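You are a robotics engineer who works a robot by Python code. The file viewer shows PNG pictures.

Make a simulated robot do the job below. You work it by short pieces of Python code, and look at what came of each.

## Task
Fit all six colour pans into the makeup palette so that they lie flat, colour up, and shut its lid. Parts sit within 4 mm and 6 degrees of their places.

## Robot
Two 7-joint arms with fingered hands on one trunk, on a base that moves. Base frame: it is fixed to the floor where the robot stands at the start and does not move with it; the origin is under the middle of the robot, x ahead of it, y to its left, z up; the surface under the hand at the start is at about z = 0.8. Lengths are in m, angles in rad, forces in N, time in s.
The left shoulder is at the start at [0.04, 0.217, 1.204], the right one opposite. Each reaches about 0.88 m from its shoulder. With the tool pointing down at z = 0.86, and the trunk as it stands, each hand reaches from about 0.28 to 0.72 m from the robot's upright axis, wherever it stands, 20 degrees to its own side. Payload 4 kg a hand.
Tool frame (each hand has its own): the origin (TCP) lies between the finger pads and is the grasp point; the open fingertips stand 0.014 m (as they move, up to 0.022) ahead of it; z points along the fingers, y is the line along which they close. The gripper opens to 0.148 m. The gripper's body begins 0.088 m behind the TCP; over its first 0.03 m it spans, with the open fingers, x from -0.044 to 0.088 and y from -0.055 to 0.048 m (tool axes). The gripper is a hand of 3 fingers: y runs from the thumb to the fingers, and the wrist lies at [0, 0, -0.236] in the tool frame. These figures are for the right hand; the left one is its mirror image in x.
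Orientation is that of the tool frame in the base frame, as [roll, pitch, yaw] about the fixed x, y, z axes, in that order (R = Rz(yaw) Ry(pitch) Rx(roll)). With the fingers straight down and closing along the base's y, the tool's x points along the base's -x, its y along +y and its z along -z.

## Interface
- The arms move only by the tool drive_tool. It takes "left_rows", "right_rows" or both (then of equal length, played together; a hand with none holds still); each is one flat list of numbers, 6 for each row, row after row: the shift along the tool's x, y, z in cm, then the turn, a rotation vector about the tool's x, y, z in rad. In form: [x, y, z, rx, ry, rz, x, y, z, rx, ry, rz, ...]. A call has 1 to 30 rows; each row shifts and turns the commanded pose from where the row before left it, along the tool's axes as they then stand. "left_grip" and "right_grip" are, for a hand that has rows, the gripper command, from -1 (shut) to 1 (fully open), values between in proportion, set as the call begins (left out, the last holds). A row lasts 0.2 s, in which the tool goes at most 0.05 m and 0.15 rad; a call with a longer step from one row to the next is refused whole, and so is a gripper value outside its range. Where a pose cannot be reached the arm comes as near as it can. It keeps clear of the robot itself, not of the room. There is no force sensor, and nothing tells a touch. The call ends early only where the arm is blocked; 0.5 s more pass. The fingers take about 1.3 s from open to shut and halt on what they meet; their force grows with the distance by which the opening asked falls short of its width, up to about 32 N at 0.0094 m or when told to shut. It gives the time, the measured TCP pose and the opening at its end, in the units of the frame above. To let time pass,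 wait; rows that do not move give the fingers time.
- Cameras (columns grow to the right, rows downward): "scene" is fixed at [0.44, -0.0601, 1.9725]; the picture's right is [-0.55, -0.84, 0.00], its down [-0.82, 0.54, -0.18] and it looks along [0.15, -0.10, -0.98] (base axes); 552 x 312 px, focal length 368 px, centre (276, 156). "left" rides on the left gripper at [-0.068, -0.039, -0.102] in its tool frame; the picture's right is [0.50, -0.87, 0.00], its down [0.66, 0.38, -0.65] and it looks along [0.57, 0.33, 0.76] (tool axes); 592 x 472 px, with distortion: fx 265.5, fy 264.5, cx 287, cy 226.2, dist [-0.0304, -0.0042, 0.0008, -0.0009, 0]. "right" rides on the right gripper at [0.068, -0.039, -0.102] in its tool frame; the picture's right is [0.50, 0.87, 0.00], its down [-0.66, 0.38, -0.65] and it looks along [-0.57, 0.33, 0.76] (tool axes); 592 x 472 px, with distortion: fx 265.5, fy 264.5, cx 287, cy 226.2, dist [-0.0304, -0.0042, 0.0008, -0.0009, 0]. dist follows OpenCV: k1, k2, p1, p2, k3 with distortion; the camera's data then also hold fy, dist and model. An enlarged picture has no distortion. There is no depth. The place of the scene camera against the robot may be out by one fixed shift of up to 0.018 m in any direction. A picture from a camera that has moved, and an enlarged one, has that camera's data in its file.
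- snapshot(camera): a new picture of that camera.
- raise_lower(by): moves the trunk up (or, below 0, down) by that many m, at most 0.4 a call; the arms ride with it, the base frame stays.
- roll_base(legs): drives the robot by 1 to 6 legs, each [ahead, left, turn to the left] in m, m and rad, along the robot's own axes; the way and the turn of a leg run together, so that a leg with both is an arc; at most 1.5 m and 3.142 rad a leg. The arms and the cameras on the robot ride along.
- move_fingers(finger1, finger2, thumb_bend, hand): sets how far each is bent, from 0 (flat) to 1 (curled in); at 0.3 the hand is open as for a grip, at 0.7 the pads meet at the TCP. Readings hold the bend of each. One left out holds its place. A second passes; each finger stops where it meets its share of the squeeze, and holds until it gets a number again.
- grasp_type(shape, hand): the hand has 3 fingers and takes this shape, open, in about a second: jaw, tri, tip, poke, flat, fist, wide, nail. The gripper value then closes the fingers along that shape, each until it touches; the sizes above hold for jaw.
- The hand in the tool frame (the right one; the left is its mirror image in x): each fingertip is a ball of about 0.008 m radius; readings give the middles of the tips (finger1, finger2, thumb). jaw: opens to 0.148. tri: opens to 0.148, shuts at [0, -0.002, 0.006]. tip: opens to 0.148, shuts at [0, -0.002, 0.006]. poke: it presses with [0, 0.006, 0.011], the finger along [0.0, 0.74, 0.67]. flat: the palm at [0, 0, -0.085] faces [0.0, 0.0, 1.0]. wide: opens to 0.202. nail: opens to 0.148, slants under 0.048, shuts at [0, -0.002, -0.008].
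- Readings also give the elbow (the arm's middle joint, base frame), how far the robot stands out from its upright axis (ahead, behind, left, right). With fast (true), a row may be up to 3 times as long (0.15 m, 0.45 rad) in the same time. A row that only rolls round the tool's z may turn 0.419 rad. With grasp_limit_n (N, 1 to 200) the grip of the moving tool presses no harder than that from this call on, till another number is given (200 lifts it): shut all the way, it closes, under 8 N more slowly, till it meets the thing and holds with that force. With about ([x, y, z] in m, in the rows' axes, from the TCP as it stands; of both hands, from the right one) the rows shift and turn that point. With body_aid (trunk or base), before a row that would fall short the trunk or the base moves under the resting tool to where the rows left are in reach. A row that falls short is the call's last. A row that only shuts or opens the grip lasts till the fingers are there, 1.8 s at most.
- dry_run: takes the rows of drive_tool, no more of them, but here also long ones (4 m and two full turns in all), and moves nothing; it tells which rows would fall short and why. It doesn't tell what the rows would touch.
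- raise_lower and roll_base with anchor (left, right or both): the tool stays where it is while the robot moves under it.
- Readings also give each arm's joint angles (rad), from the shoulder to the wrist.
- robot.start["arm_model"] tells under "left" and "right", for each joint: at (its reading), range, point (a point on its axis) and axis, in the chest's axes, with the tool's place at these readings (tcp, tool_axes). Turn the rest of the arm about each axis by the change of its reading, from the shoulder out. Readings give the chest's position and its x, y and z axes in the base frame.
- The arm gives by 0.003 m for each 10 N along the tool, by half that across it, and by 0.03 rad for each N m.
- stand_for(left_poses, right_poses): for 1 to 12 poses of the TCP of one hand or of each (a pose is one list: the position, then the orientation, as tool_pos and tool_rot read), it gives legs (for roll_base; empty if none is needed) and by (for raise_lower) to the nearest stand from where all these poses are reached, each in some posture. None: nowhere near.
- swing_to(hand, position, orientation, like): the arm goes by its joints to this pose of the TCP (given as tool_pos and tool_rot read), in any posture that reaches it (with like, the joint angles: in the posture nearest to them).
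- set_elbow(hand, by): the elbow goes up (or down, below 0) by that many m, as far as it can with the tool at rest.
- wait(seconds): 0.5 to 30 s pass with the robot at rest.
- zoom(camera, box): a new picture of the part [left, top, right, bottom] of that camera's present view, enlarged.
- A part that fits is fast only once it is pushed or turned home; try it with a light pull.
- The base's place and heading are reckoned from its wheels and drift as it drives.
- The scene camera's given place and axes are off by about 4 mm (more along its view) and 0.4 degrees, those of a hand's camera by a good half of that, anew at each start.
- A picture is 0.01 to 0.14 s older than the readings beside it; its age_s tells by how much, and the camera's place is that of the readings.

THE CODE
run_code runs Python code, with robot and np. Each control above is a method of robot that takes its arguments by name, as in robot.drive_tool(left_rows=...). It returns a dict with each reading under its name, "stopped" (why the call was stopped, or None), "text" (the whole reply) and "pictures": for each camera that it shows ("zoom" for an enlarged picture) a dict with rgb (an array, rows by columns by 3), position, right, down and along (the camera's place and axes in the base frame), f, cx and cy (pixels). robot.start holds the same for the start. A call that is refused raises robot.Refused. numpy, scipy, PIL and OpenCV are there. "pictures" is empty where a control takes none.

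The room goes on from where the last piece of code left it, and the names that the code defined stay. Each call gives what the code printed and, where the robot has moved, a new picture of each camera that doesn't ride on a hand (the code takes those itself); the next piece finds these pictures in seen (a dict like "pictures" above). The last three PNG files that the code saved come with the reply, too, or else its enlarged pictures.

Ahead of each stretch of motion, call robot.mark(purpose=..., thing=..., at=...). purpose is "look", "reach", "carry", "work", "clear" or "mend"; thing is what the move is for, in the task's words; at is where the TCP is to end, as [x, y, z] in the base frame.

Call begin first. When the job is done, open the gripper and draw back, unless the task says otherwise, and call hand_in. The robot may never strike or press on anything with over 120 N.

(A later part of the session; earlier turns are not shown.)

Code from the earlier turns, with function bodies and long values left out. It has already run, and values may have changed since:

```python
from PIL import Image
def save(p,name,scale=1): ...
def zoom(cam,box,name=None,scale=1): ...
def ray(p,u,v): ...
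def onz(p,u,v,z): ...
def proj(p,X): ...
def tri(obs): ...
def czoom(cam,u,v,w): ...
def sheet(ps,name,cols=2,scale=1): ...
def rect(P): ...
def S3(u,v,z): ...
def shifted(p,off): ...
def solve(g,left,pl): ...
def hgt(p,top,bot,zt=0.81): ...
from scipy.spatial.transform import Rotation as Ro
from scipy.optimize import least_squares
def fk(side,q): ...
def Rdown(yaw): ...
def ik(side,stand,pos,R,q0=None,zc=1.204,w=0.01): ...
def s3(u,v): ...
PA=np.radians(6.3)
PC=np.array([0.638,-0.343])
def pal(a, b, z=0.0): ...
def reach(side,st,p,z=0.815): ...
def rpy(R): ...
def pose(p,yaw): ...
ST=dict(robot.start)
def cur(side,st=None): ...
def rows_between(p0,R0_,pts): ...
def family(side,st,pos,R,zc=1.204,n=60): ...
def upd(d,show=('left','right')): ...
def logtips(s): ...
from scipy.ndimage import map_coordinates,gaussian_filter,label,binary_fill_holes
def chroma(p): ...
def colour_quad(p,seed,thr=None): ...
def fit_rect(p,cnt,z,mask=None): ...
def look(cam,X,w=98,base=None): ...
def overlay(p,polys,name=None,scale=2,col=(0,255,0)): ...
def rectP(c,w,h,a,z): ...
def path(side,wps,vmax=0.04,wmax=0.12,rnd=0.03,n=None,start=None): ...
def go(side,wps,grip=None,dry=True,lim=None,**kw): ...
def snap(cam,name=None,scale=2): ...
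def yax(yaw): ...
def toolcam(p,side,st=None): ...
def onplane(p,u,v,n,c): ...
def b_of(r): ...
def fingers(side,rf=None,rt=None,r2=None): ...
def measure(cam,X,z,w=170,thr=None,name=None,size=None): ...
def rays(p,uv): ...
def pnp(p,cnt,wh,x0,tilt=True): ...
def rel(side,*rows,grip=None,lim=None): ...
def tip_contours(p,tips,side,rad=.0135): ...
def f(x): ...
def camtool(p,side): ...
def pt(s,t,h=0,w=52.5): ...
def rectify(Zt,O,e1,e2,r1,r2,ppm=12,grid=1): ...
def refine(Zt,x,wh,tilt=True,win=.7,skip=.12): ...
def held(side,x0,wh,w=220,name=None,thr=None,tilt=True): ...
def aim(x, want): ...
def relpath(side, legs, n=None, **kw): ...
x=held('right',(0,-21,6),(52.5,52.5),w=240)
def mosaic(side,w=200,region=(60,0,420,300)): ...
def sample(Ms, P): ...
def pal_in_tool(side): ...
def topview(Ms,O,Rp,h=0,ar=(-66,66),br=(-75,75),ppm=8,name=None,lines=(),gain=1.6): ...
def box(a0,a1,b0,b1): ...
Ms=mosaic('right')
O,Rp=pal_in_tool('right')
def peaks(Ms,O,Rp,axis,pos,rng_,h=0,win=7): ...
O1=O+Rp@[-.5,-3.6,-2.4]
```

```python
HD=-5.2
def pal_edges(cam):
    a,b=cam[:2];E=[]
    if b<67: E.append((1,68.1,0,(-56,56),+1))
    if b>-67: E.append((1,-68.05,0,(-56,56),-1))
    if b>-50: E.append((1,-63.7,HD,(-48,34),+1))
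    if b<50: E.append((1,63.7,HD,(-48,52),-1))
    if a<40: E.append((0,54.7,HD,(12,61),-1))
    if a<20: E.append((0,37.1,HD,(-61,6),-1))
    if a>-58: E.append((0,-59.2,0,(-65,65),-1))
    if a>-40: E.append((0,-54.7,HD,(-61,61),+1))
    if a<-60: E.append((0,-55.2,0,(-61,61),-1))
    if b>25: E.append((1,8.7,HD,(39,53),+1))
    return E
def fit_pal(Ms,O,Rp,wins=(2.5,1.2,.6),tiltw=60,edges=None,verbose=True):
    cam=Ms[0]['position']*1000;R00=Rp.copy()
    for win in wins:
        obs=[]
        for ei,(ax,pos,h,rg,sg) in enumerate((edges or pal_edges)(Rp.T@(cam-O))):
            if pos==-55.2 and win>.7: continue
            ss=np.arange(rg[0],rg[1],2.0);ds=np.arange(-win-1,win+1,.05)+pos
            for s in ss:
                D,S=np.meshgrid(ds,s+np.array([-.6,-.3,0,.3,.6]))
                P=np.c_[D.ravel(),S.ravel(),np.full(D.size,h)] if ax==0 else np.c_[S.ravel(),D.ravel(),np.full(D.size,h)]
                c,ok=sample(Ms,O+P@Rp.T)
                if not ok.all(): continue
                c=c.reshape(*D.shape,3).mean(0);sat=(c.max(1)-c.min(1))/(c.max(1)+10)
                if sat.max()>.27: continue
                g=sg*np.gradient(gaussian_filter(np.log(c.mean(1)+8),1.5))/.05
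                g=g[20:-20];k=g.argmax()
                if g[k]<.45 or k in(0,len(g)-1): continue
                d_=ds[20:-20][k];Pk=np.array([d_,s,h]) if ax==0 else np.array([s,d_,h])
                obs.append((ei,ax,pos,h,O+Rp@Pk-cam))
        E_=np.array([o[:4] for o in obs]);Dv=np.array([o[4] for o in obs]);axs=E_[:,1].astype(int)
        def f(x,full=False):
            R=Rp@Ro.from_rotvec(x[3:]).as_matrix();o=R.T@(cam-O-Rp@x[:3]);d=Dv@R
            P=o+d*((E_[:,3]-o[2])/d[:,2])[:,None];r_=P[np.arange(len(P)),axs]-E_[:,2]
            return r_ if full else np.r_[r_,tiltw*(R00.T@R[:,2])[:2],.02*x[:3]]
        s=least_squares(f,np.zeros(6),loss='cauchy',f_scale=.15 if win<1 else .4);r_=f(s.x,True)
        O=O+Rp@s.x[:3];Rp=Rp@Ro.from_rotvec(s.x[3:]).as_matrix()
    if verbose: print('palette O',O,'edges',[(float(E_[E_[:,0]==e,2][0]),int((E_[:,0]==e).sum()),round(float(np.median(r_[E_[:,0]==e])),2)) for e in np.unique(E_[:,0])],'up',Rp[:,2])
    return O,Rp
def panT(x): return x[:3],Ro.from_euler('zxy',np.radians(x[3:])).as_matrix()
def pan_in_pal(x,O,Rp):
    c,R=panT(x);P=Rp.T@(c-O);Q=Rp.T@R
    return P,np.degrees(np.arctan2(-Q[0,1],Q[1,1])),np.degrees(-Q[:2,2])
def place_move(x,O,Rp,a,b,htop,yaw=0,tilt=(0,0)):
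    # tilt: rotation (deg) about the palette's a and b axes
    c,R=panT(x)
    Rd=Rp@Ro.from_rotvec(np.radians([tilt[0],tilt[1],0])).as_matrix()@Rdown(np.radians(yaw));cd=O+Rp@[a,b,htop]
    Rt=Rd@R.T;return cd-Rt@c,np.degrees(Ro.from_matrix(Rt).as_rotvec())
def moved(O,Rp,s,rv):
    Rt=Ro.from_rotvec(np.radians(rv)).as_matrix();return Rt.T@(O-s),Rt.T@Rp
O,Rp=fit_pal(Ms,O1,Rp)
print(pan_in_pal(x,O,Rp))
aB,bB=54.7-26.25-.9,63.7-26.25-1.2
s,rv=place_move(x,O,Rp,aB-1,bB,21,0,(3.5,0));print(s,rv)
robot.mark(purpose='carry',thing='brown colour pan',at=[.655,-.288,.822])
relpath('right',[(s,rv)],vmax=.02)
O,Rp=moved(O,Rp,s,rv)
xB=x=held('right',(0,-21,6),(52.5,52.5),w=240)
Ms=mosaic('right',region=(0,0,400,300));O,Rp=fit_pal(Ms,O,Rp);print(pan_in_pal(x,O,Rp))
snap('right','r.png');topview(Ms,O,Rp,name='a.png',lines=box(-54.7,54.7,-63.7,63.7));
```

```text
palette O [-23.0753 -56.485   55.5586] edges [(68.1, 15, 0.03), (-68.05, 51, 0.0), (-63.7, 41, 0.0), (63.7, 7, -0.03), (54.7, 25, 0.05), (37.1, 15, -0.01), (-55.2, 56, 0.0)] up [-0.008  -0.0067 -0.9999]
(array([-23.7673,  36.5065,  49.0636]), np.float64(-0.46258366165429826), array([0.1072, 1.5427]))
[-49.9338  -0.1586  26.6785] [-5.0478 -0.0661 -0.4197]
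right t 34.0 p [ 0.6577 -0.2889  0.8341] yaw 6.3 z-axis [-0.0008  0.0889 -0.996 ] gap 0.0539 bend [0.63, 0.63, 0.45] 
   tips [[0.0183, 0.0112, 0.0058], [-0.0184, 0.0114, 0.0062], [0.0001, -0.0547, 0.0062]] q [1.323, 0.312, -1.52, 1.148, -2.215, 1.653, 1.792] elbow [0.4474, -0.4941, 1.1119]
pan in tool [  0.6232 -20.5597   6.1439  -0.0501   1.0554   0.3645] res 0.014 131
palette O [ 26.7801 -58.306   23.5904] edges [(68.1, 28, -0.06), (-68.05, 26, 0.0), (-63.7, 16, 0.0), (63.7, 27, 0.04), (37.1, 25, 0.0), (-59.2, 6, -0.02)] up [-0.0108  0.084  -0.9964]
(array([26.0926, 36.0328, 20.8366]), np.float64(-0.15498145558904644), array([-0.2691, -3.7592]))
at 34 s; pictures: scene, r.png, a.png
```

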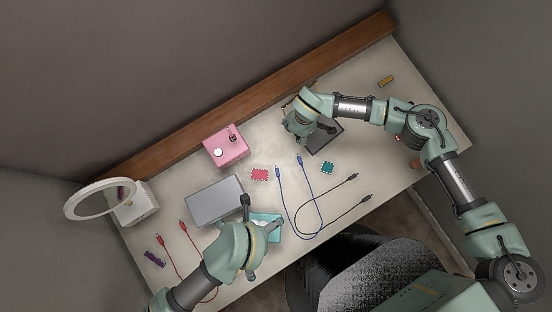

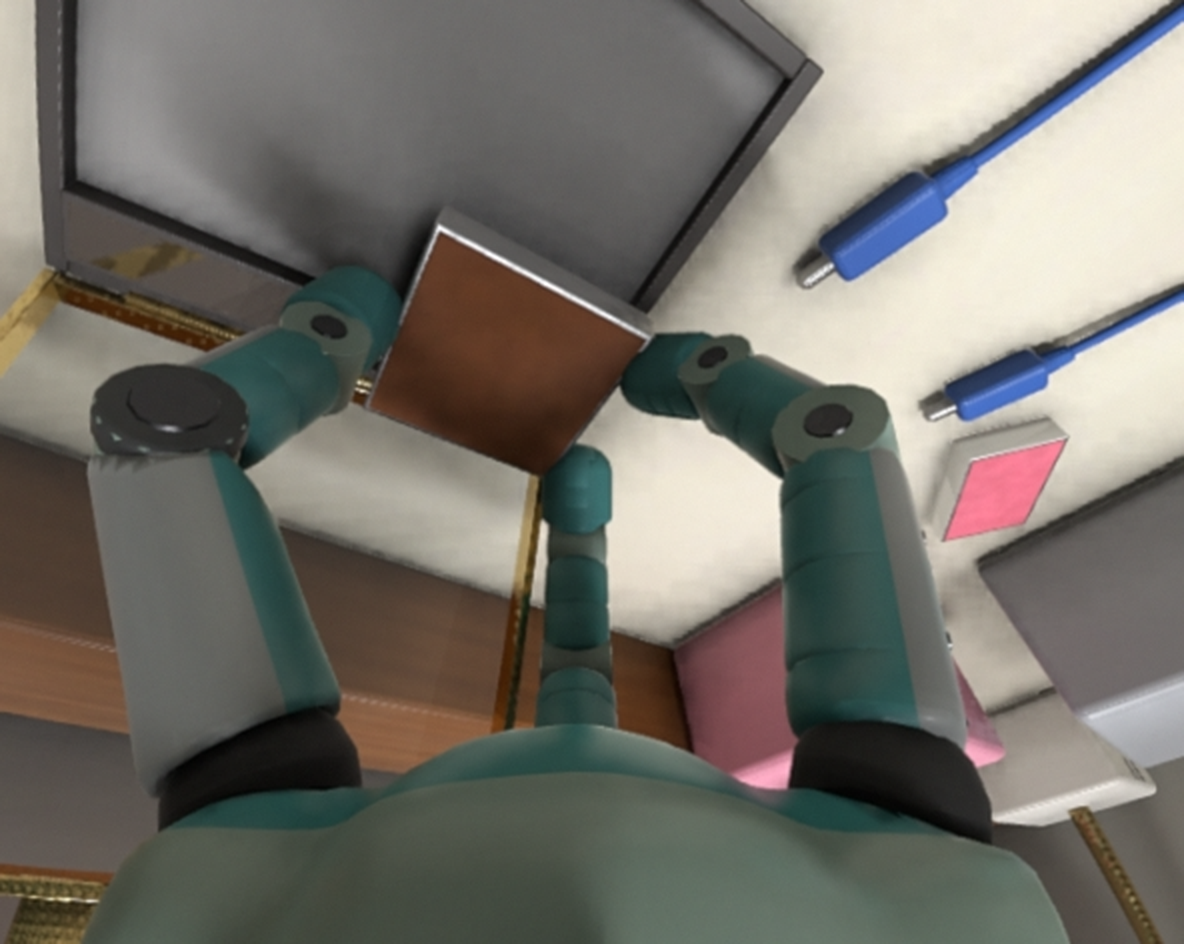

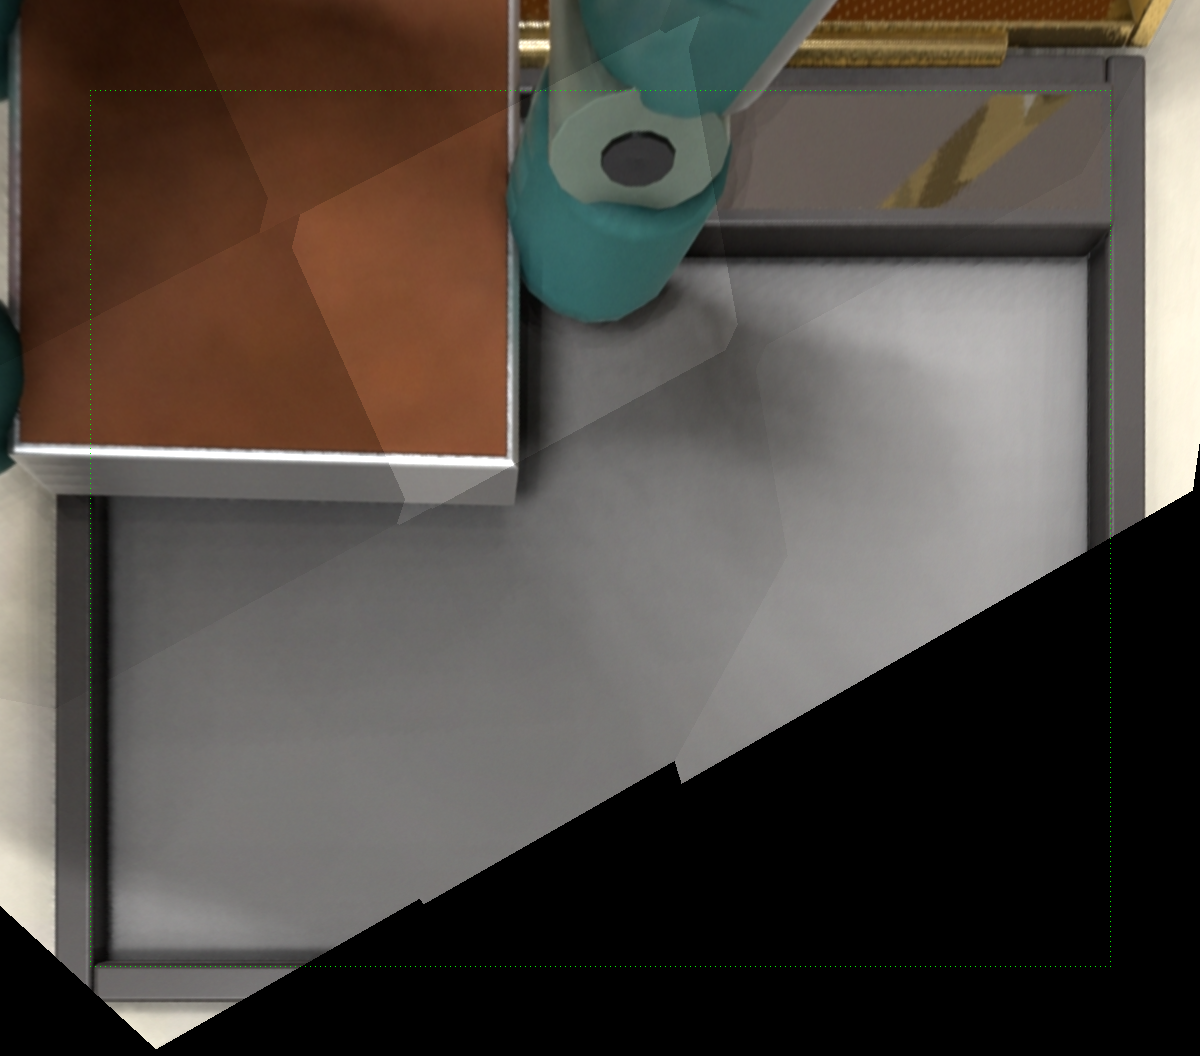

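```python
def remeasure(side,x,wh,O,Rp,region=(0,0,400,300),w=240,name='a.png',**kw):
    global Ms
    x=held(side,x[:4],wh,w=w,**kw)
    Ms=mosaic(side,region=region);O,Rp=fit_pal(Ms,O,Rp);print('pan in palette',pan_in_pal(x,O,Rp))
    if name: topview(Ms,O,Rp,name=name,lines=box(-54.7,54.7,-63.7,63.7))
    return x,O,Rp
s,rv=place_move(x,O,Rp,27.3,35.6,8.2,0,(3.7,0));print(s,rv)
relpath('right',[(s,rv)],n=4)
O,Rp=moved(O,Rp,s,rv)
x,O,Rp=remeasure('right',x,(52.5,52.5),O,Rp)
snap('right','r.png');
```

```text
[-1.048  -1.4802 12.5933] [ 0.0616  0.2718 -0.1502]
right t 35.6 p [ 0.6597 -0.2883  0.8251] yaw 6.1 z-axis [-0.0038  0.0826 -0.9966] gap 0.0536 bend [0.63, 0.63, 0.45] 
   tips [[0.0183, 0.0112, 0.0058], [-0.0184, 0.0114, 0.0062], [0.0001, -0.0547, 0.0062]] q [1.309, 0.297, -1.525, 1.108, -2.217, 1.641, 1.777] elbow [0.4439, -0.4861, 1.1076]
pan in tool [  1.178  -20.6604   6.2423  -0.3346   0.3398  -0.0378] res 0.019 126
palette O [ 27.5818 -55.9697  14.0897] edges [(68.1, 36, -0.0), (-68.05, 25, 0.0), (-63.7, 16, 0.0), (63.7, 26, 0.01), (37.1, 23, 0.01), (-59.2, 2, -0.15)] up [-0.0074  0.0827 -0.9965]
pan in palette (array([26.5088, 34.3969, 10.9375]), np.float64(0.05981179228075322), array([-0.4858, -4.3987]))
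at 36 s; pictures: scene, a.png, r.png
```

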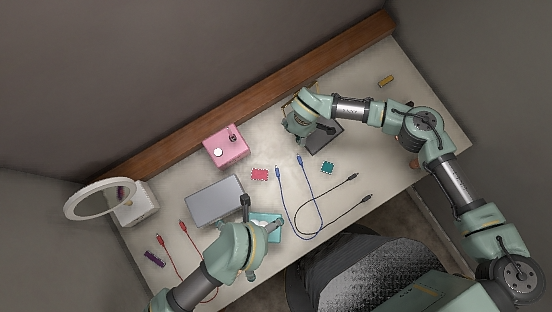

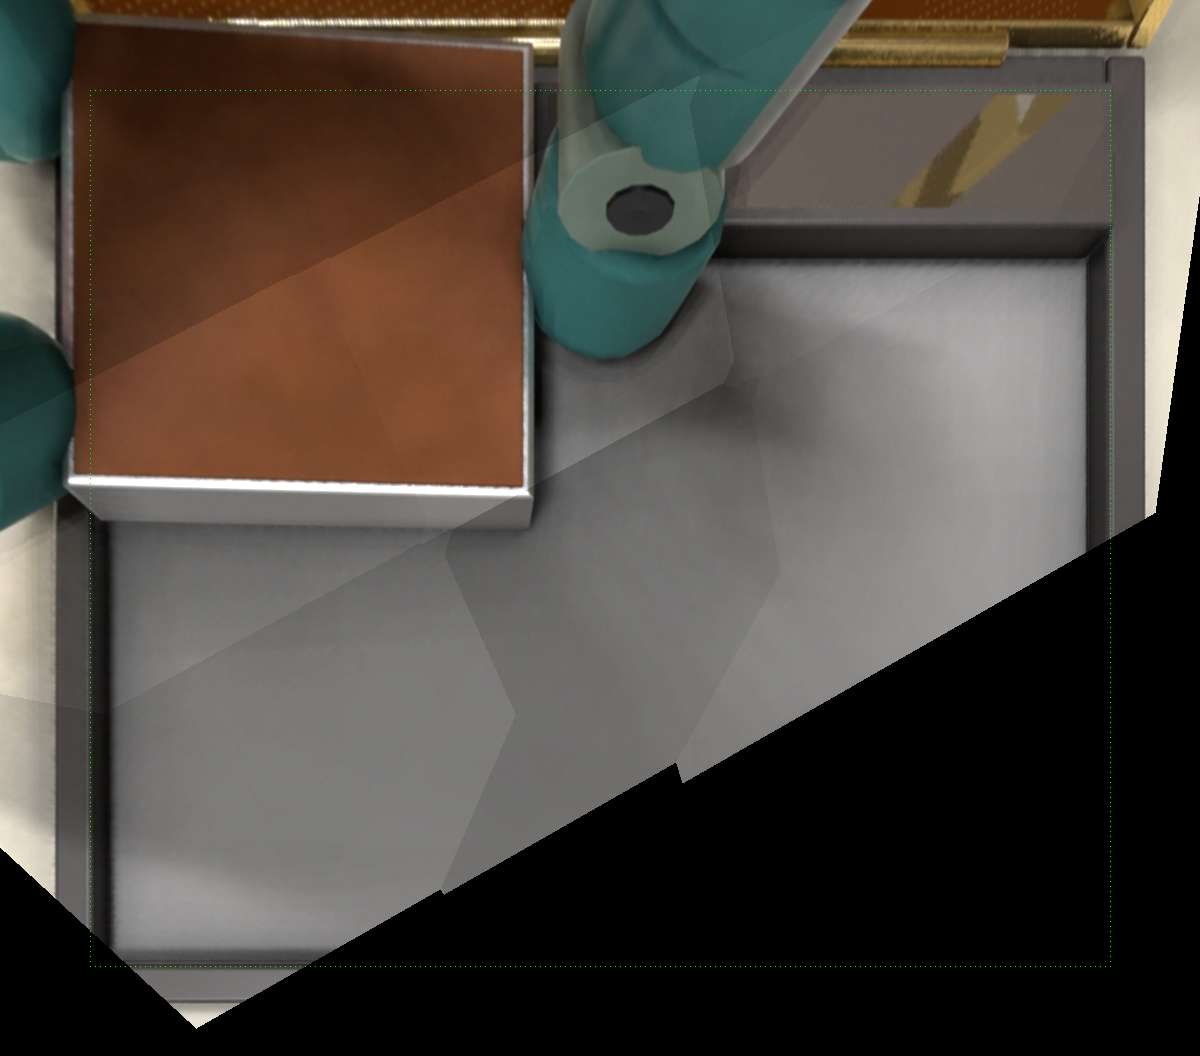

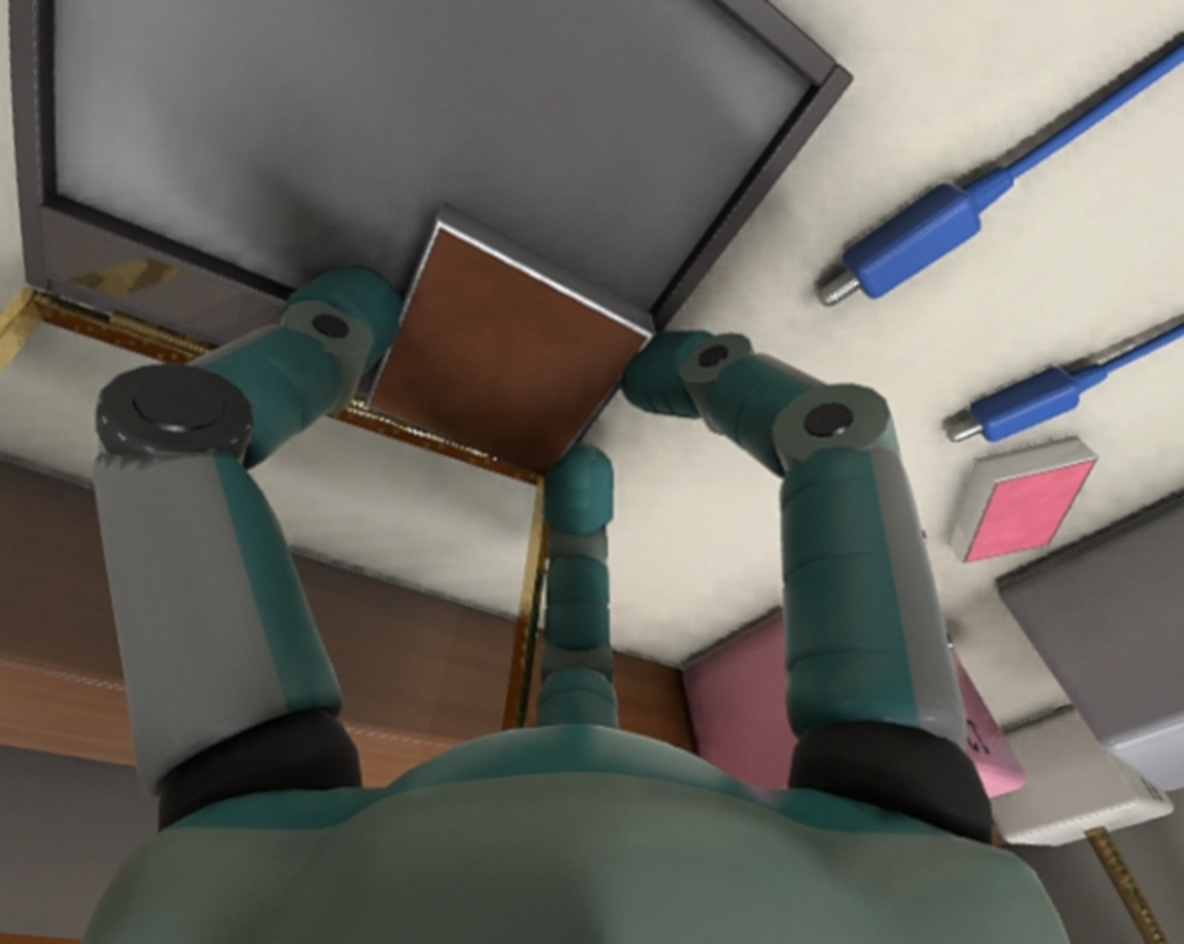

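```python
Za=czoom('right',280,270,110);Zb_=czoom('right',330,170,98);Zc=czoom('right',185,175,98);Zd=czoom('right',275,330,110)
sheet([Za,Zb_,Zc,Zd],'a.png')
save(czoom('scene',305,118,92),'b.png',2)
Zk=czoom('right',514,255,98);Ck=camtool(Zk,'right')
cnt,m=colour_quad(Zk,(296,238))
o,d_=ray(Ck,296,238);t_=((O+Rp[:,2]*4)/1000-o)@Rp[:,2]/(d_@Rp[:,2]);X0=(o+t_*d_)*1000;print(X0)
xk,res=pnp(Ck,cnt,(49.5,31.5),[*X0,np.radians(-45),-.08,0]);print(xk,res)
xk,res,n=refine(Ck,xk,np.array([50.1,32.1]));print(xk,res,pan_in_pal(xk,O,Rp))
```

```text
[ 30.9733 179.4838  29.5962]
[ 29.4482 172.0148  24.9261 -46.5255   4.6953   0.8576] 0.04151564139756303
[ 30.165  170.8778  24.0331 -46.1921   4.572    0.4688] 0.012658624445355926 (array([ -1.4278, 226.9036,   8.838 ]), np.float64(45.92259224661507), array([ 0.0407, -0.1734]))
at 36 s; pictures: a.png, b.png
```

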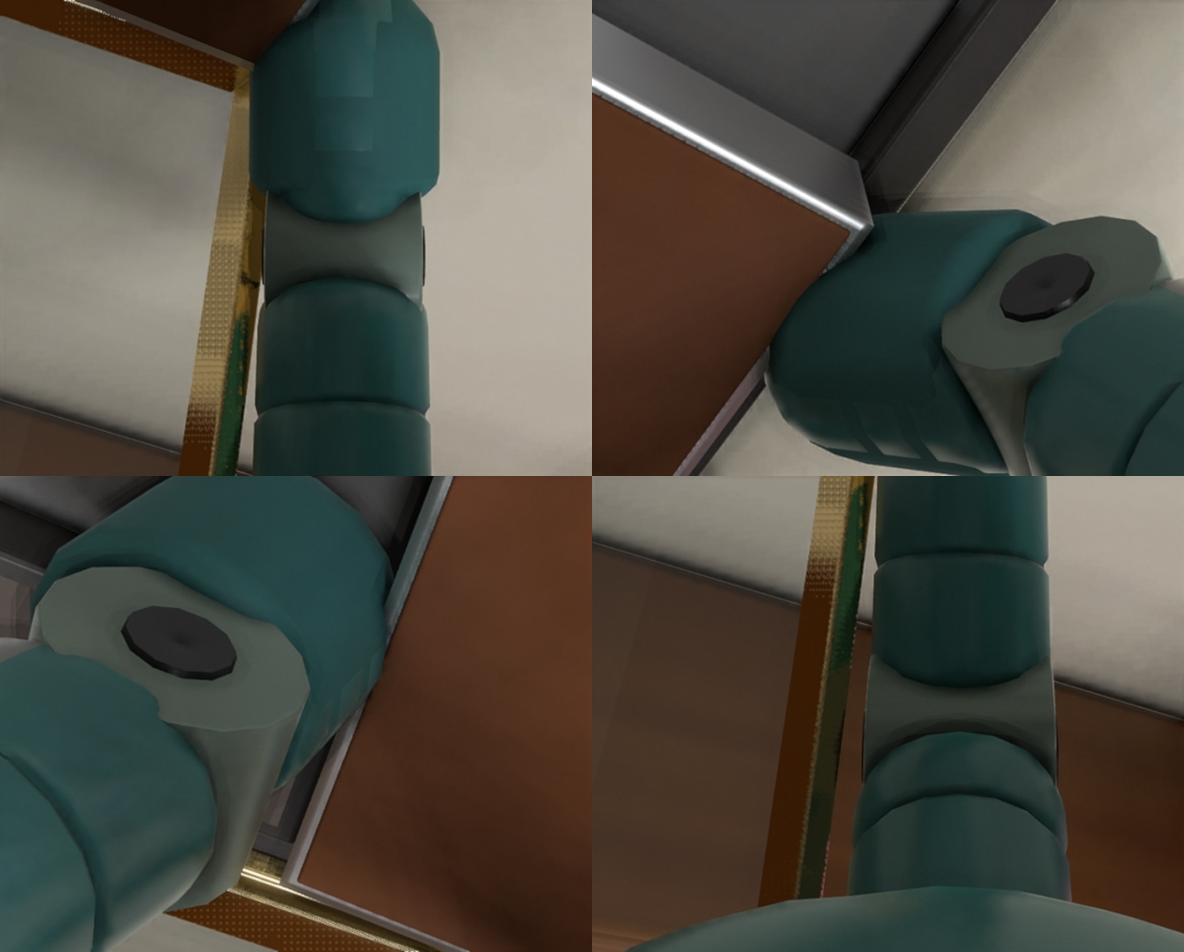

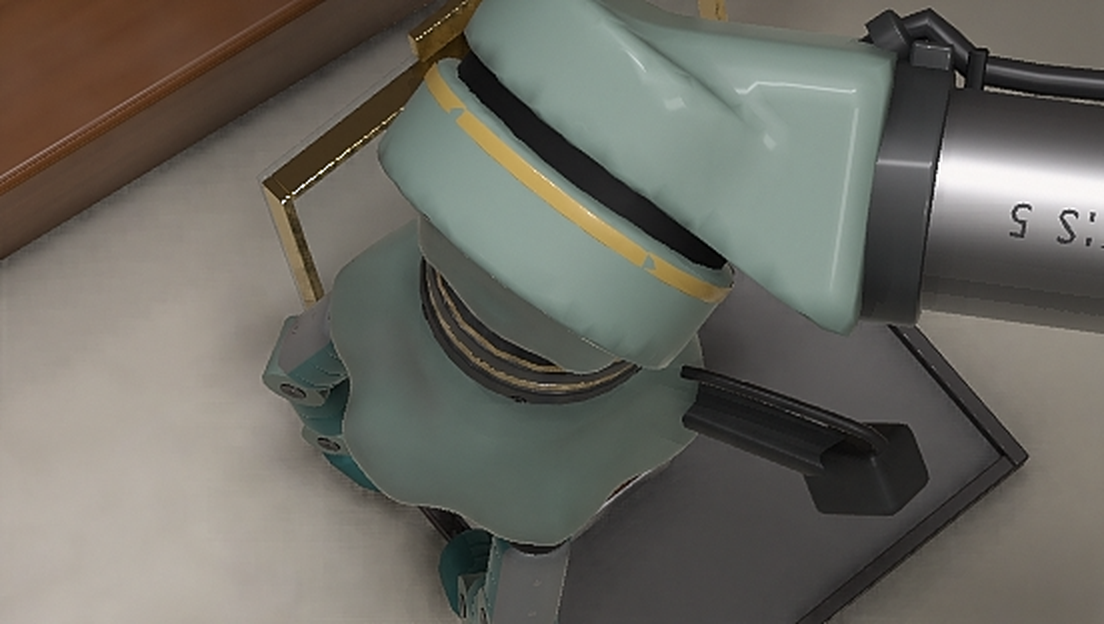

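```python
up=Rp[:,2]*3.0
rel('right',tuple(up),(0,0,0))
x,O,Rp=remeasure('right',x,(52.5,52.5),O-up*.1,Rp)
```

```text
right t 36.1 p [ 0.6603 -0.2891  0.8244] yaw 6.4 z-axis [-0.005   0.0814 -0.9967] gap 0.0534 bend [0.63, 0.63, 0.45] 
   tips [[0.0182, 0.012, 0.0057], [-0.0177, 0.0113, 0.0062], [-0.0002, -0.0539, 0.0061]] q [1.309, 0.298, -1.525, 1.108, -2.215, 1.642, 1.772] elbow [0.4469, -0.4919, 1.1071]
pan in tool [  1.4532 -19.7786   4.5881  -0.0617   4.4828  -1.8477] res 0.063 117
palette O [ 27.7442 -55.276   14.191 ] edges [(68.1, 35, 0.01), (-68.05, 26, -0.0), (-63.7, 16, 0.0), (63.7, 26, 0.01), (37.1, 24, 0.0), (-59.2, 1, -0.09)] up [-0.0068  0.0825 -0.9966]
pan in palette (array([26.2984, 34.5127, 12.6795]), np.float64(-0.2359998527239629), array([-2.2339, -0.243 ]))
at 36 s; pictures: scene, a.png
```

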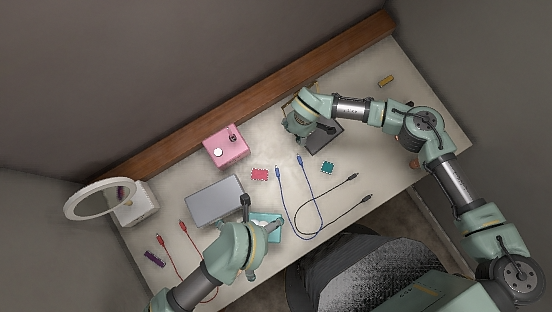

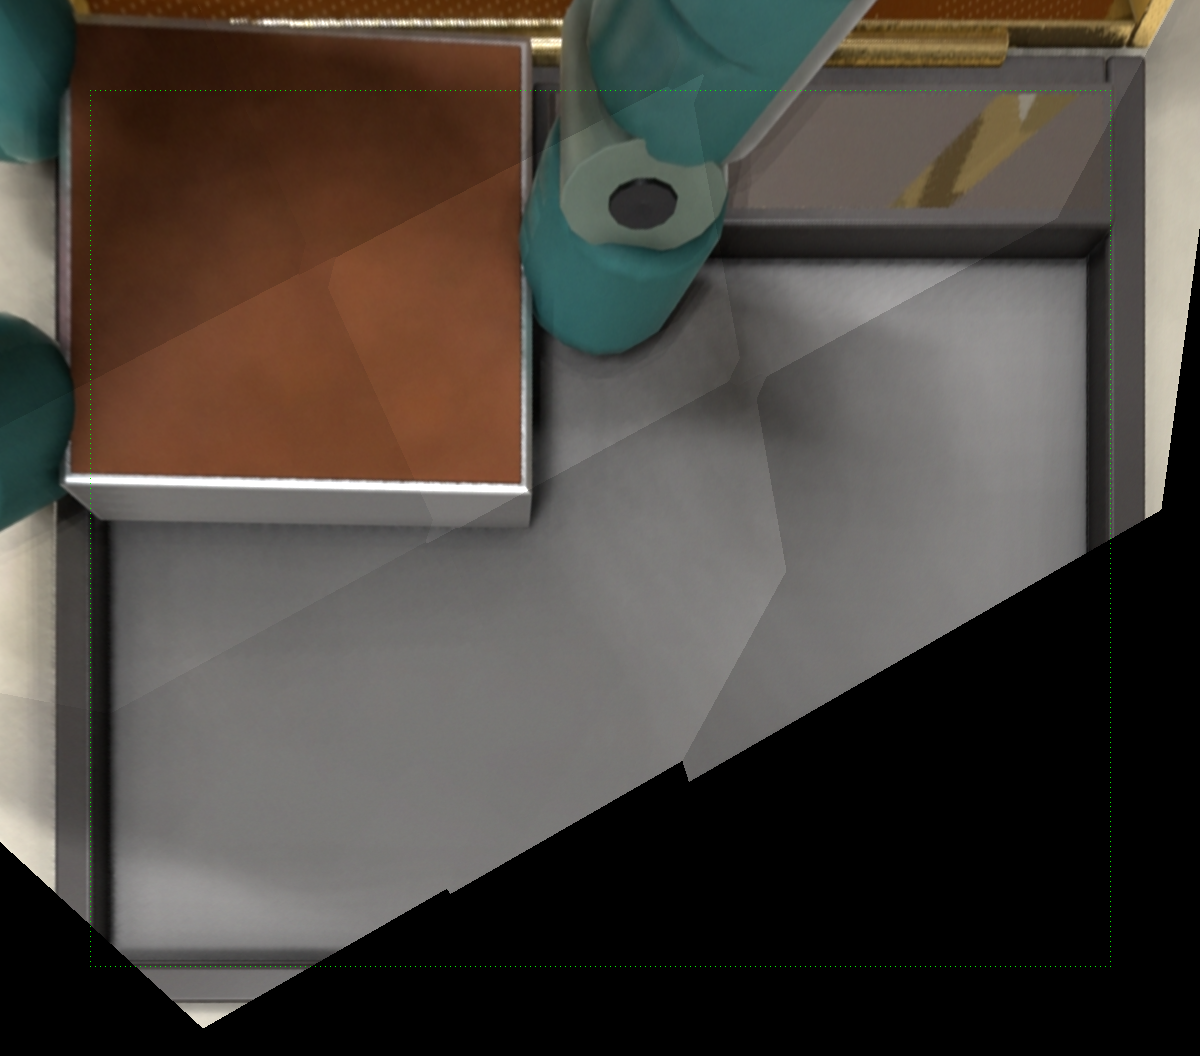

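```python
def track(side,x,wh,w=240,name=None,tilt=True):
    wh=np.array(wh)-2.4
    base=camtool(snap(side),side);Zt=camtool(look(side,np.array(x[:3])/1000,w,base),side)
    x,res,n=refine(Zt,np.array(x,float),wh,tilt)
    x,res,n=refine(Zt,x,wh,tilt,win=.45)
    print('pan in tool',x,'res %.3f'%res,n)
    if name:
        c,R=panT(x);overlay(Zt,[[(c+R@[s*(wh[0]+2.4)/2,t*(wh[1]+2.4)/2,0])/1000 for s,t in((1,1),(-1,1),(-1,-1),(1,-1))]],name)
    return x
x=track('right',[1.0,-20.2,6.0,0,.8,0],(52.5,52.5),name='a.png')
print(pan_in_pal(x,O,Rp))
```

```text
pan in tool [  1.1819 -19.847    5.9392  -0.1231   1.2199   0.3289] res 0.012 130
(array([26.579 , 34.5552, 11.3292]), np.float64(-0.0006178986853413911), array([-0.0718, -3.512 ]))
at 36 s; pictures: a.png
```

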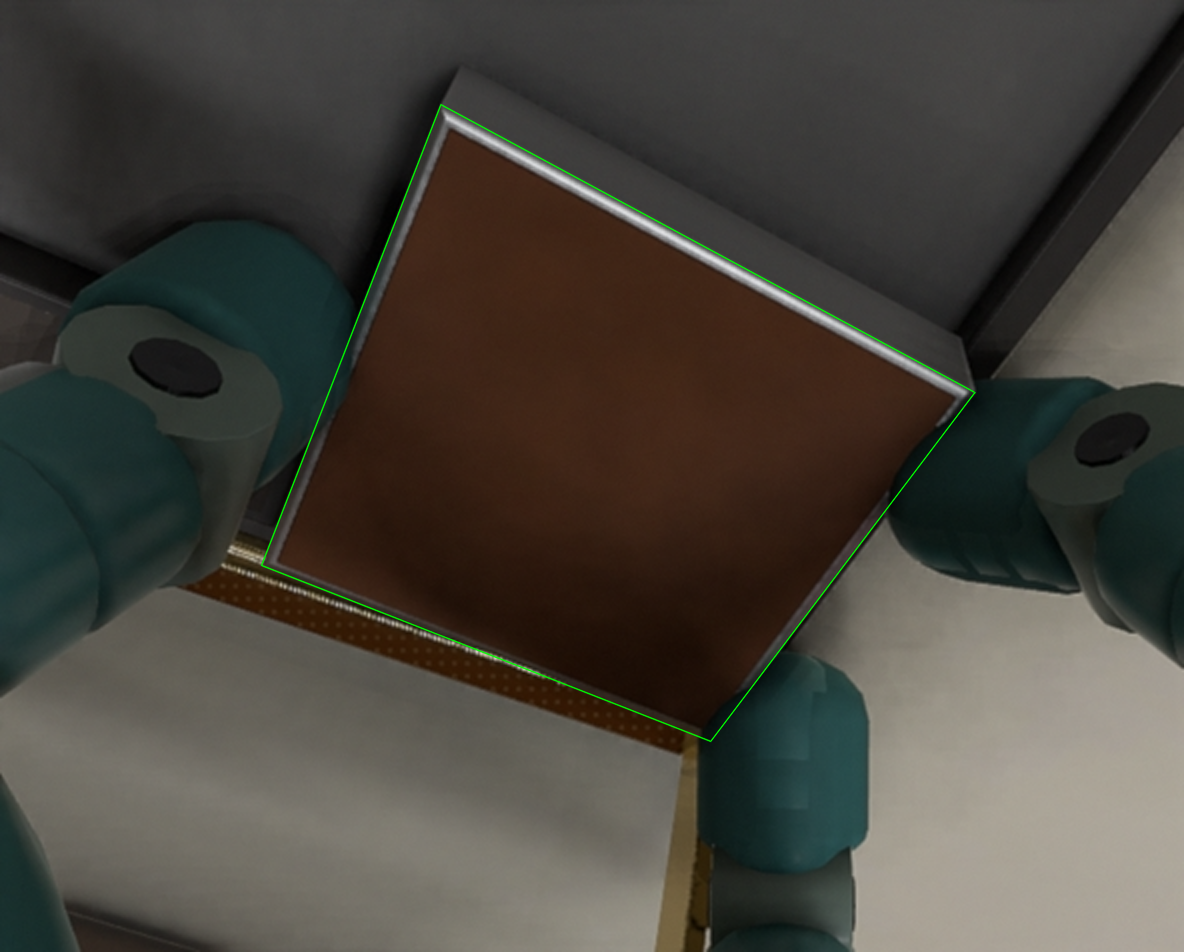

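```python
dv=Rp@[.7,.9,0]
rel('right',tuple(dv),(0,0,0))
x=track('right',x,(52.5,52.5));Ms=mosaic('right',region=(0,0,400,300));O,Rp=fit_pal(Ms,O-dv*.5,Rp);P_,_,_=r_=pan_in_pal(x,O,Rp);print(r_)
if 34.7<P_[1]<36.3 and P_[0]<28:
    robot.mark(purpose='clear',thing='brown colour pan',at=[.66,-.288,.825])
    fingers('right',rf=.029,rt=.060)
    snap('right','r.png')
```

```text
right t 36.6 p [ 0.6604 -0.2891  0.8245] yaw 6.4 z-axis [-0.006   0.0813 -0.9967] gap 0.0539 bend [0.63, 0.63, 0.45] 
   tips [[0.0182, 0.012, 0.0057], [-0.0177, 0.0113, 0.0062], [-0.0002, -0.0539, 0.0061]] q [1.311, 0.297, -1.527, 1.107, -2.213, 1.642, 1.772] elbow [0.4451, -0.49, 1.1076]
pan in tool [  1.2426 -19.8482   5.9613  -0.1428   1.3525   0.2647] res 0.011 128
palette O [ 27.7907 -55.3467  14.3116] edges [(68.1, 35, -0.02), (-68.05, 26, -0.0), (-63.7, 16, 0.0), (63.7, 26, 0.01), (37.1, 24, -0.01), (-59.2, 2, -0.06)] up [-0.0057  0.0818 -0.9966]
(array([26.5942, 34.6117, 11.3777]), np.float64(-0.013740738018695686), array([-0.07  , -3.3396]))
at 37 s; pictures: scene, 200_zoom.png, 201_zoom.png, 202_zoom.png
```

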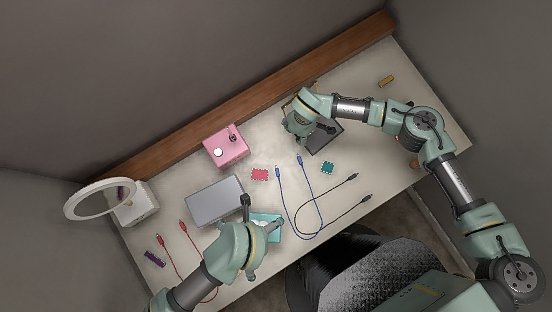

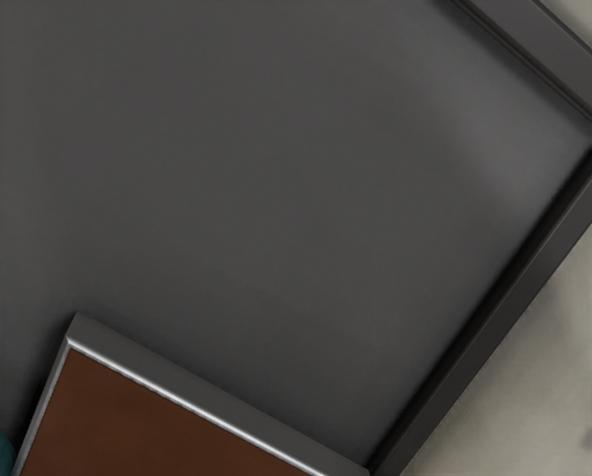

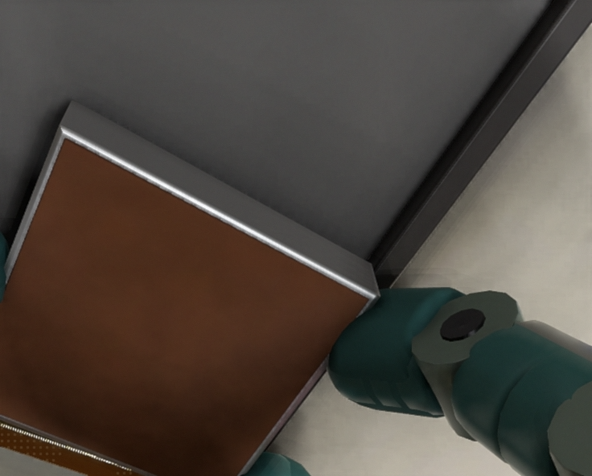

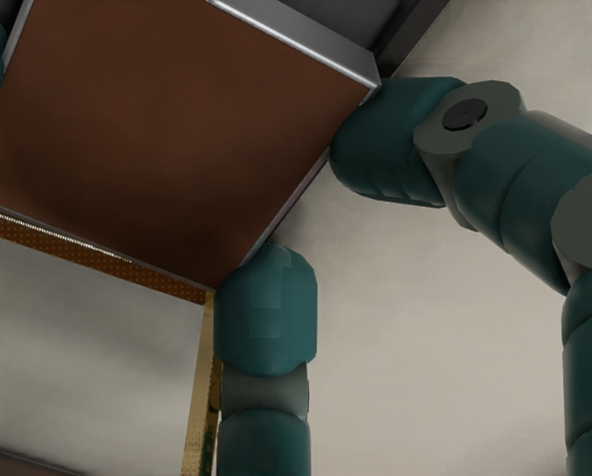

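```python
upd(robot.wait(seconds=0.5),('right',))
x=track('right',x,(52.5,52.5));Ms=mosaic('right',region=(0,0,400,300));O,Rp=fit_pal(Ms,O,Rp);P_,_,_=r_=pan_in_pal(x,O,Rp);print(r_)
sheet([czoom('right',175,165,98),czoom('right',205,195,98),czoom('right',315,165,98),czoom('right',275,225,98)],'a.png')
im=np.asarray(Image.open('a.png')).astype(float);Image.fromarray(np.clip(255*(im/255)**.6,0,255).astype('uint8')).save('a.png')
```

```text
right t 37.1 p [ 0.6605 -0.2891  0.8245] yaw 6.2 z-axis [-0.0089  0.082  -0.9966] gap 0.0539 bend [0.62, 0.63, 0.45] 
   tips [[0.0182, 0.012, 0.0057], [-0.0177, 0.0113, 0.0062], [-0.0002, -0.0539, 0.0061]] q [1.311, 0.295, -1.527, 1.105, -2.213, 1.644, 1.77] elbow [0.4484, -0.4843, 1.1074]
pan in tool [  1.2999 -19.8562   5.9656  -0.1919   1.3284   0.2528] res 0.011 127
palette O [ 27.8447 -55.373   14.365 ] edges [(68.1, 35, -0.01), (-68.05, 26, -0.0), (-63.7, 16, 0.0), (63.7, 26, 0.01), (37.1, 24, 0.01), (-59.2, 2, -0.07)] up [-0.0047  0.0817 -0.9966]
(array([26.6204, 34.6127, 11.3991]), np.float64(0.000602682112825999), array([-0.0296, -3.3574]))
at 37 s; pictures: scene, a.png
```

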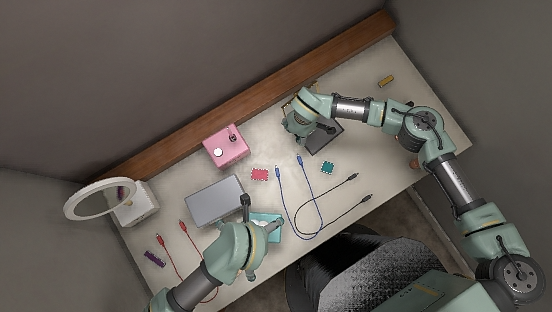

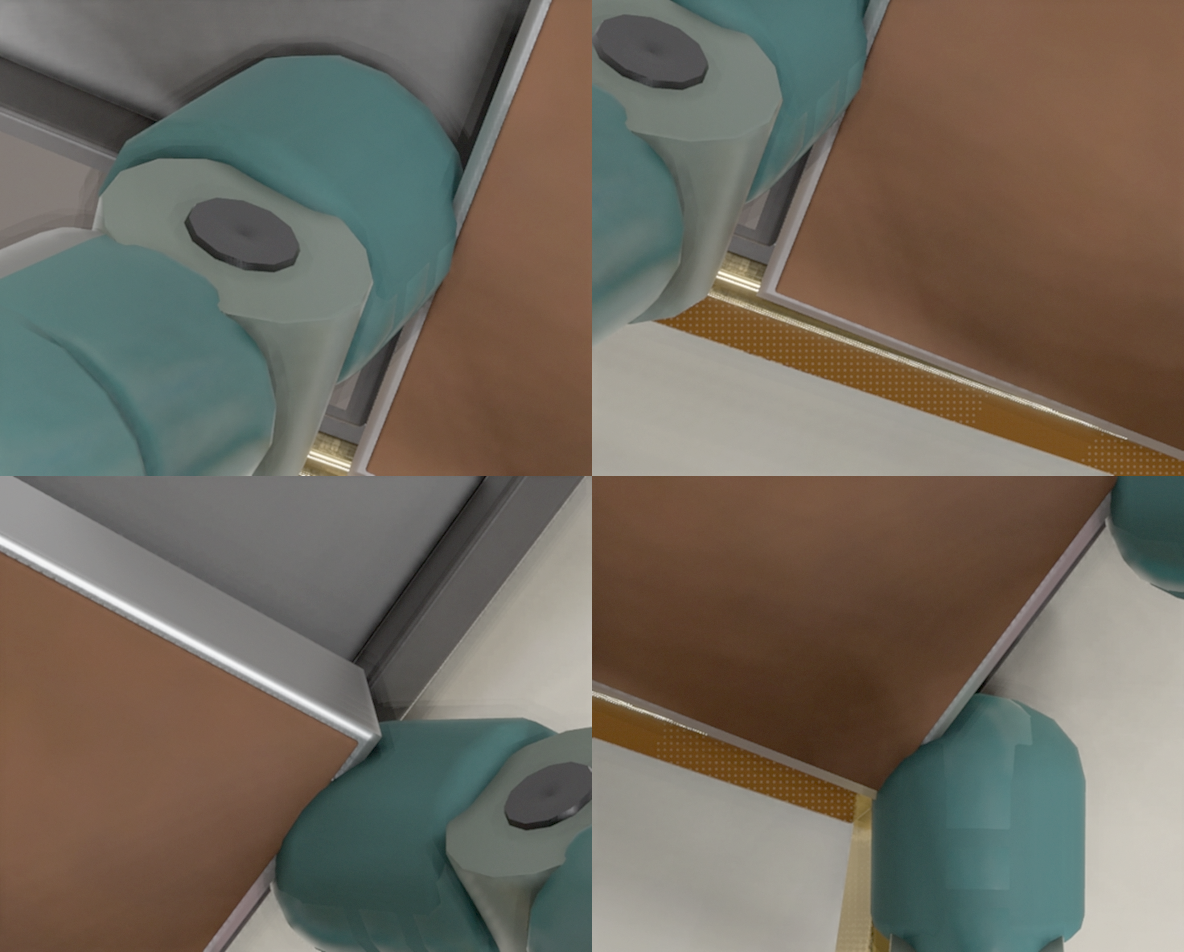

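```python
robot.mark(purpose='clear',thing='brown colour pan',at=[.66,-.289,.825])
fingers('right',rf=.028,rt=.060)
snap('right','r.png')
Ms=mosaic('right',region=(0,0,400,300));O,Rp=fit_pal(Ms,O,Rp)
def pal_to_x(O,Rp,a,b,h,yaw=0):
    R=Rp@Rdown(np.radians(yaw));return np.r_[O+Rp@[a,b,h],Ro.from_matrix(R).as_euler('zxy',degrees=True)]
topview(Ms,O,Rp,h=5.8,name='a.png',lines=box(-54.7,54.7,-63.7,63.7)+box(37.1,54.7,-63.7,8.7));
```

```text
right t 38.6 p [ 0.6605 -0.2888  0.8246] yaw 6.3 z-axis [-0.0085  0.077  -0.997 ] gap 0.0636 bend [0.6, 0.6, 0.44] 
   tips [[0.0236, 0.0143, 0.0062], [-0.0228, 0.0155, 0.0055], [0.0003, -0.0614, 0.0064]] q [1.312, 0.293, -1.529, 1.103, -2.215, 1.646, 1.772] elbow [0.4484, -0.4843, 1.1074]
palette O [ 27.8139 -55.4613  14.7413] edges [(68.1, 42, -0.02), (-68.05, 26, 0.0), (-63.7, 16, 0.0), (63.7, 26, 0.05), (37.1, 22, -0.0), (-59.2, 2, -0.1)] up [-0.0041  0.0806 -0.9967]
at 39 s; pictures: scene, r.png, a.png
```

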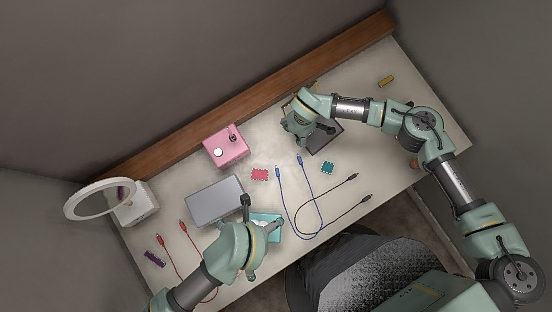

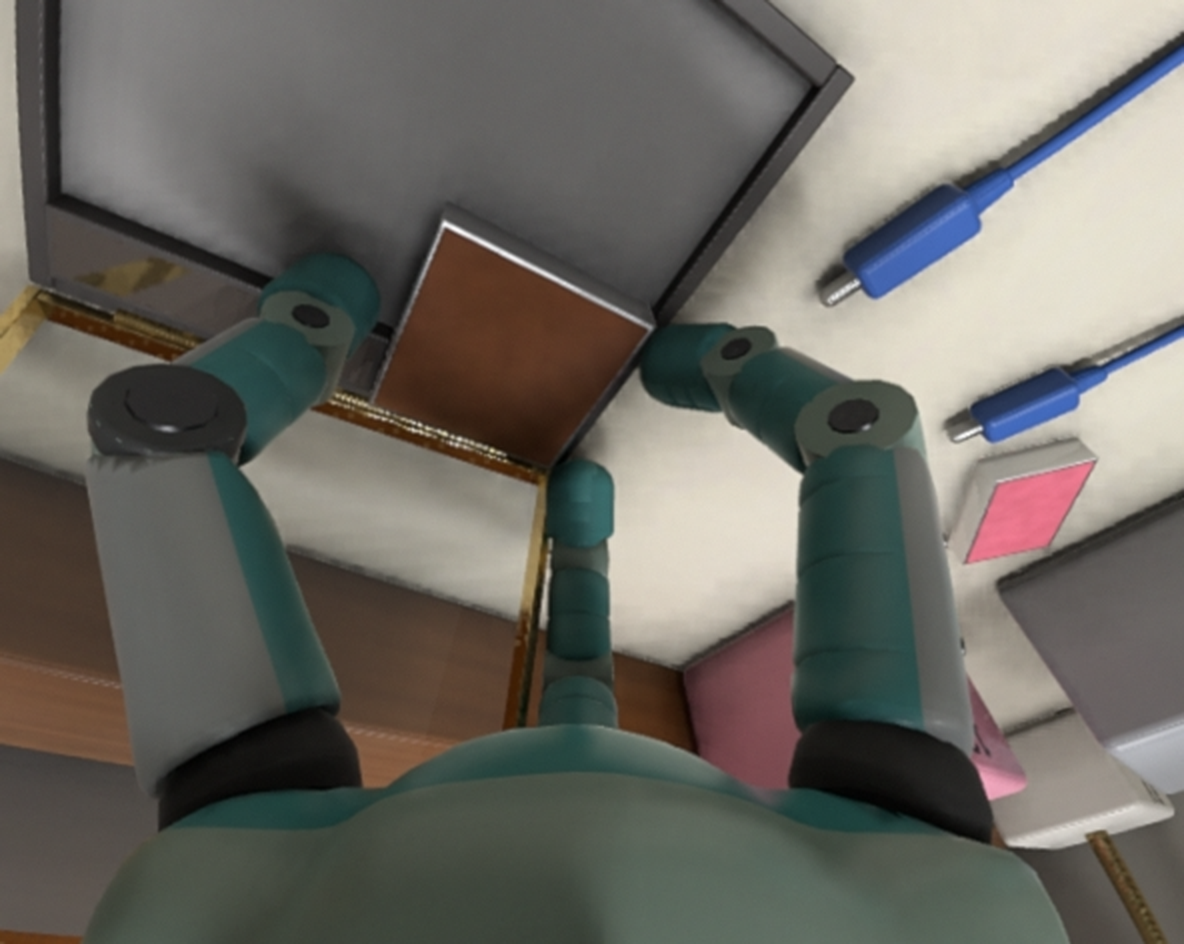

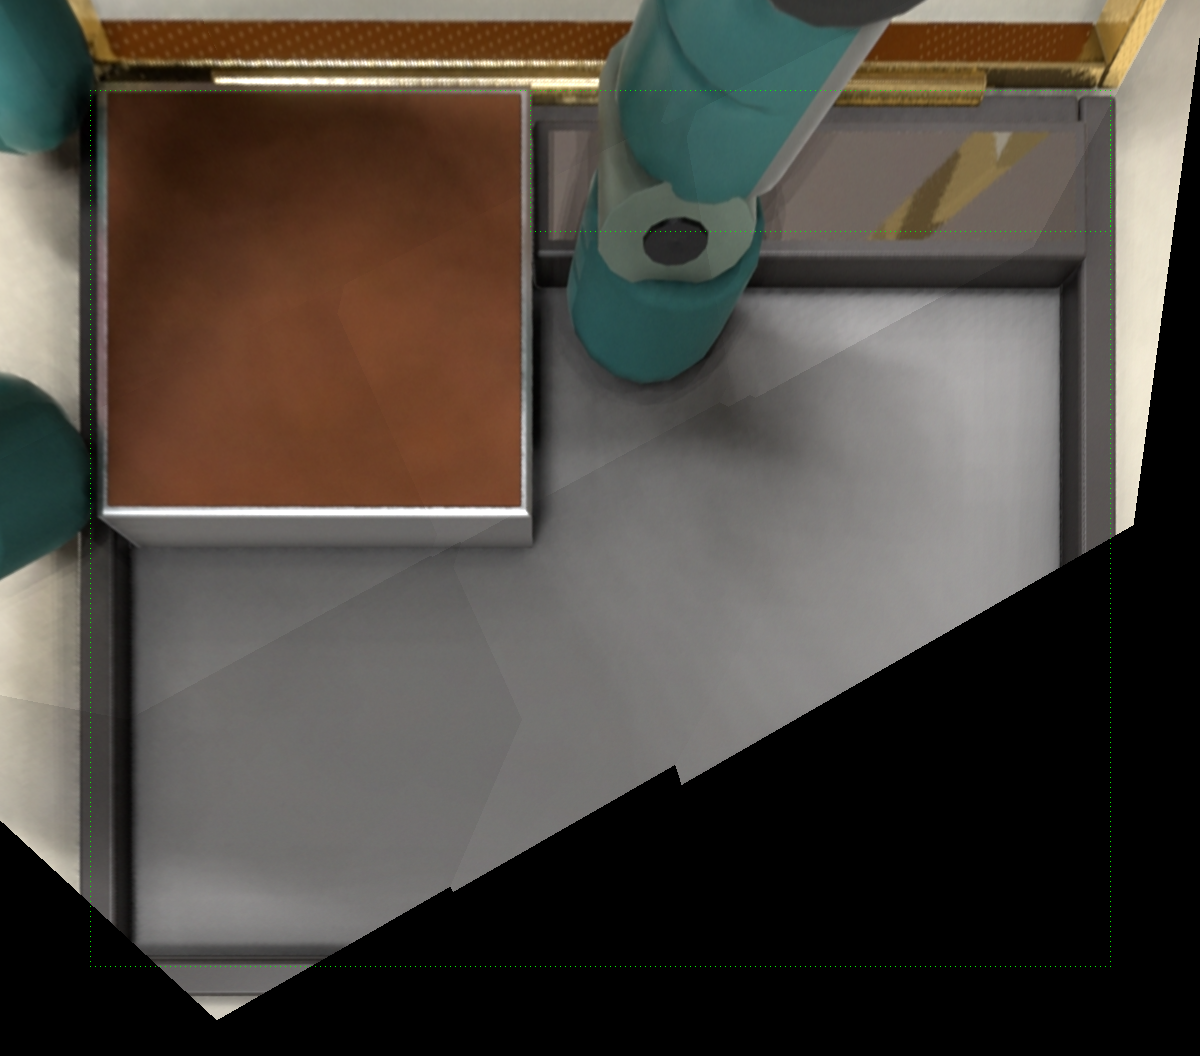

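```python
print('cam',Rp.T@(Ms[0]['position']*1000-O))
x0=pal_to_x(O,Rp,27.2,35,8.7)
xs=track('right',x0,(52.5,52.5),name='b.png');print(pan_in_pal(xs,O,Rp))
for h in (5.8,):
  for nm,ax,pos,rg in [('left',1,62,(15,35)),('right',1,10,(4,20)),('right b',1,10,(42,50)),('front',0,1,(15,55)),('back',0,54,(15,55))]:
    print(nm,peaks(Ms,O,Rp,ax,pos,rg,h=h,win=5))
sheet([czoom('right',180,175,98),czoom('right',230,110,98),czoom('right',315,160,98),czoom('right',280,215,98)],'a.png')
im=np.asarray(Image.open('a.png')).astype(float);Image.fromarray(np.clip(255*(im/255)**.6,0,255).astype('uint8')).save('a.png')
```

```text
cam [-41.4029   6.4455 117.7662]
pan in tool [  1.4788 -19.9398   8.5295  -0.1636   4.2944   0.056 ] res 0.010 128
(array([26.4171, 34.8152,  9.1621]), np.float64(-0.026322237327187123), array([-0.1779, -0.3291]))
left [(61.6, 2.0), (62.15, -0.23), (62.95, -1.82), (65.05, 2.36)]
right [(6.1, -0.38), (7.5, -1.31), (8.45, 3.78), (9.25, 1.45), (9.9, -2.41), (10.2, 0.24)]
right b [(5.8, -0.6), (6.5, -1.06), (7.85, -1.02), (8.4, 2.44), (9.25, 0.78), (9.9, -2.31)]
front [(-2.55, -0.18), (-2.2, 0.41), (1.65, 1.91), (2.7, -2.64), (3.1, 0.2)]
back [(54.45, 1.12), (55.4, 1.45), (56.4, -1.84), (57.1, -0.56), (57.75, 2.56), (58.6, -1.97)]
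at 39 s; pictures: b.png, a.png
```

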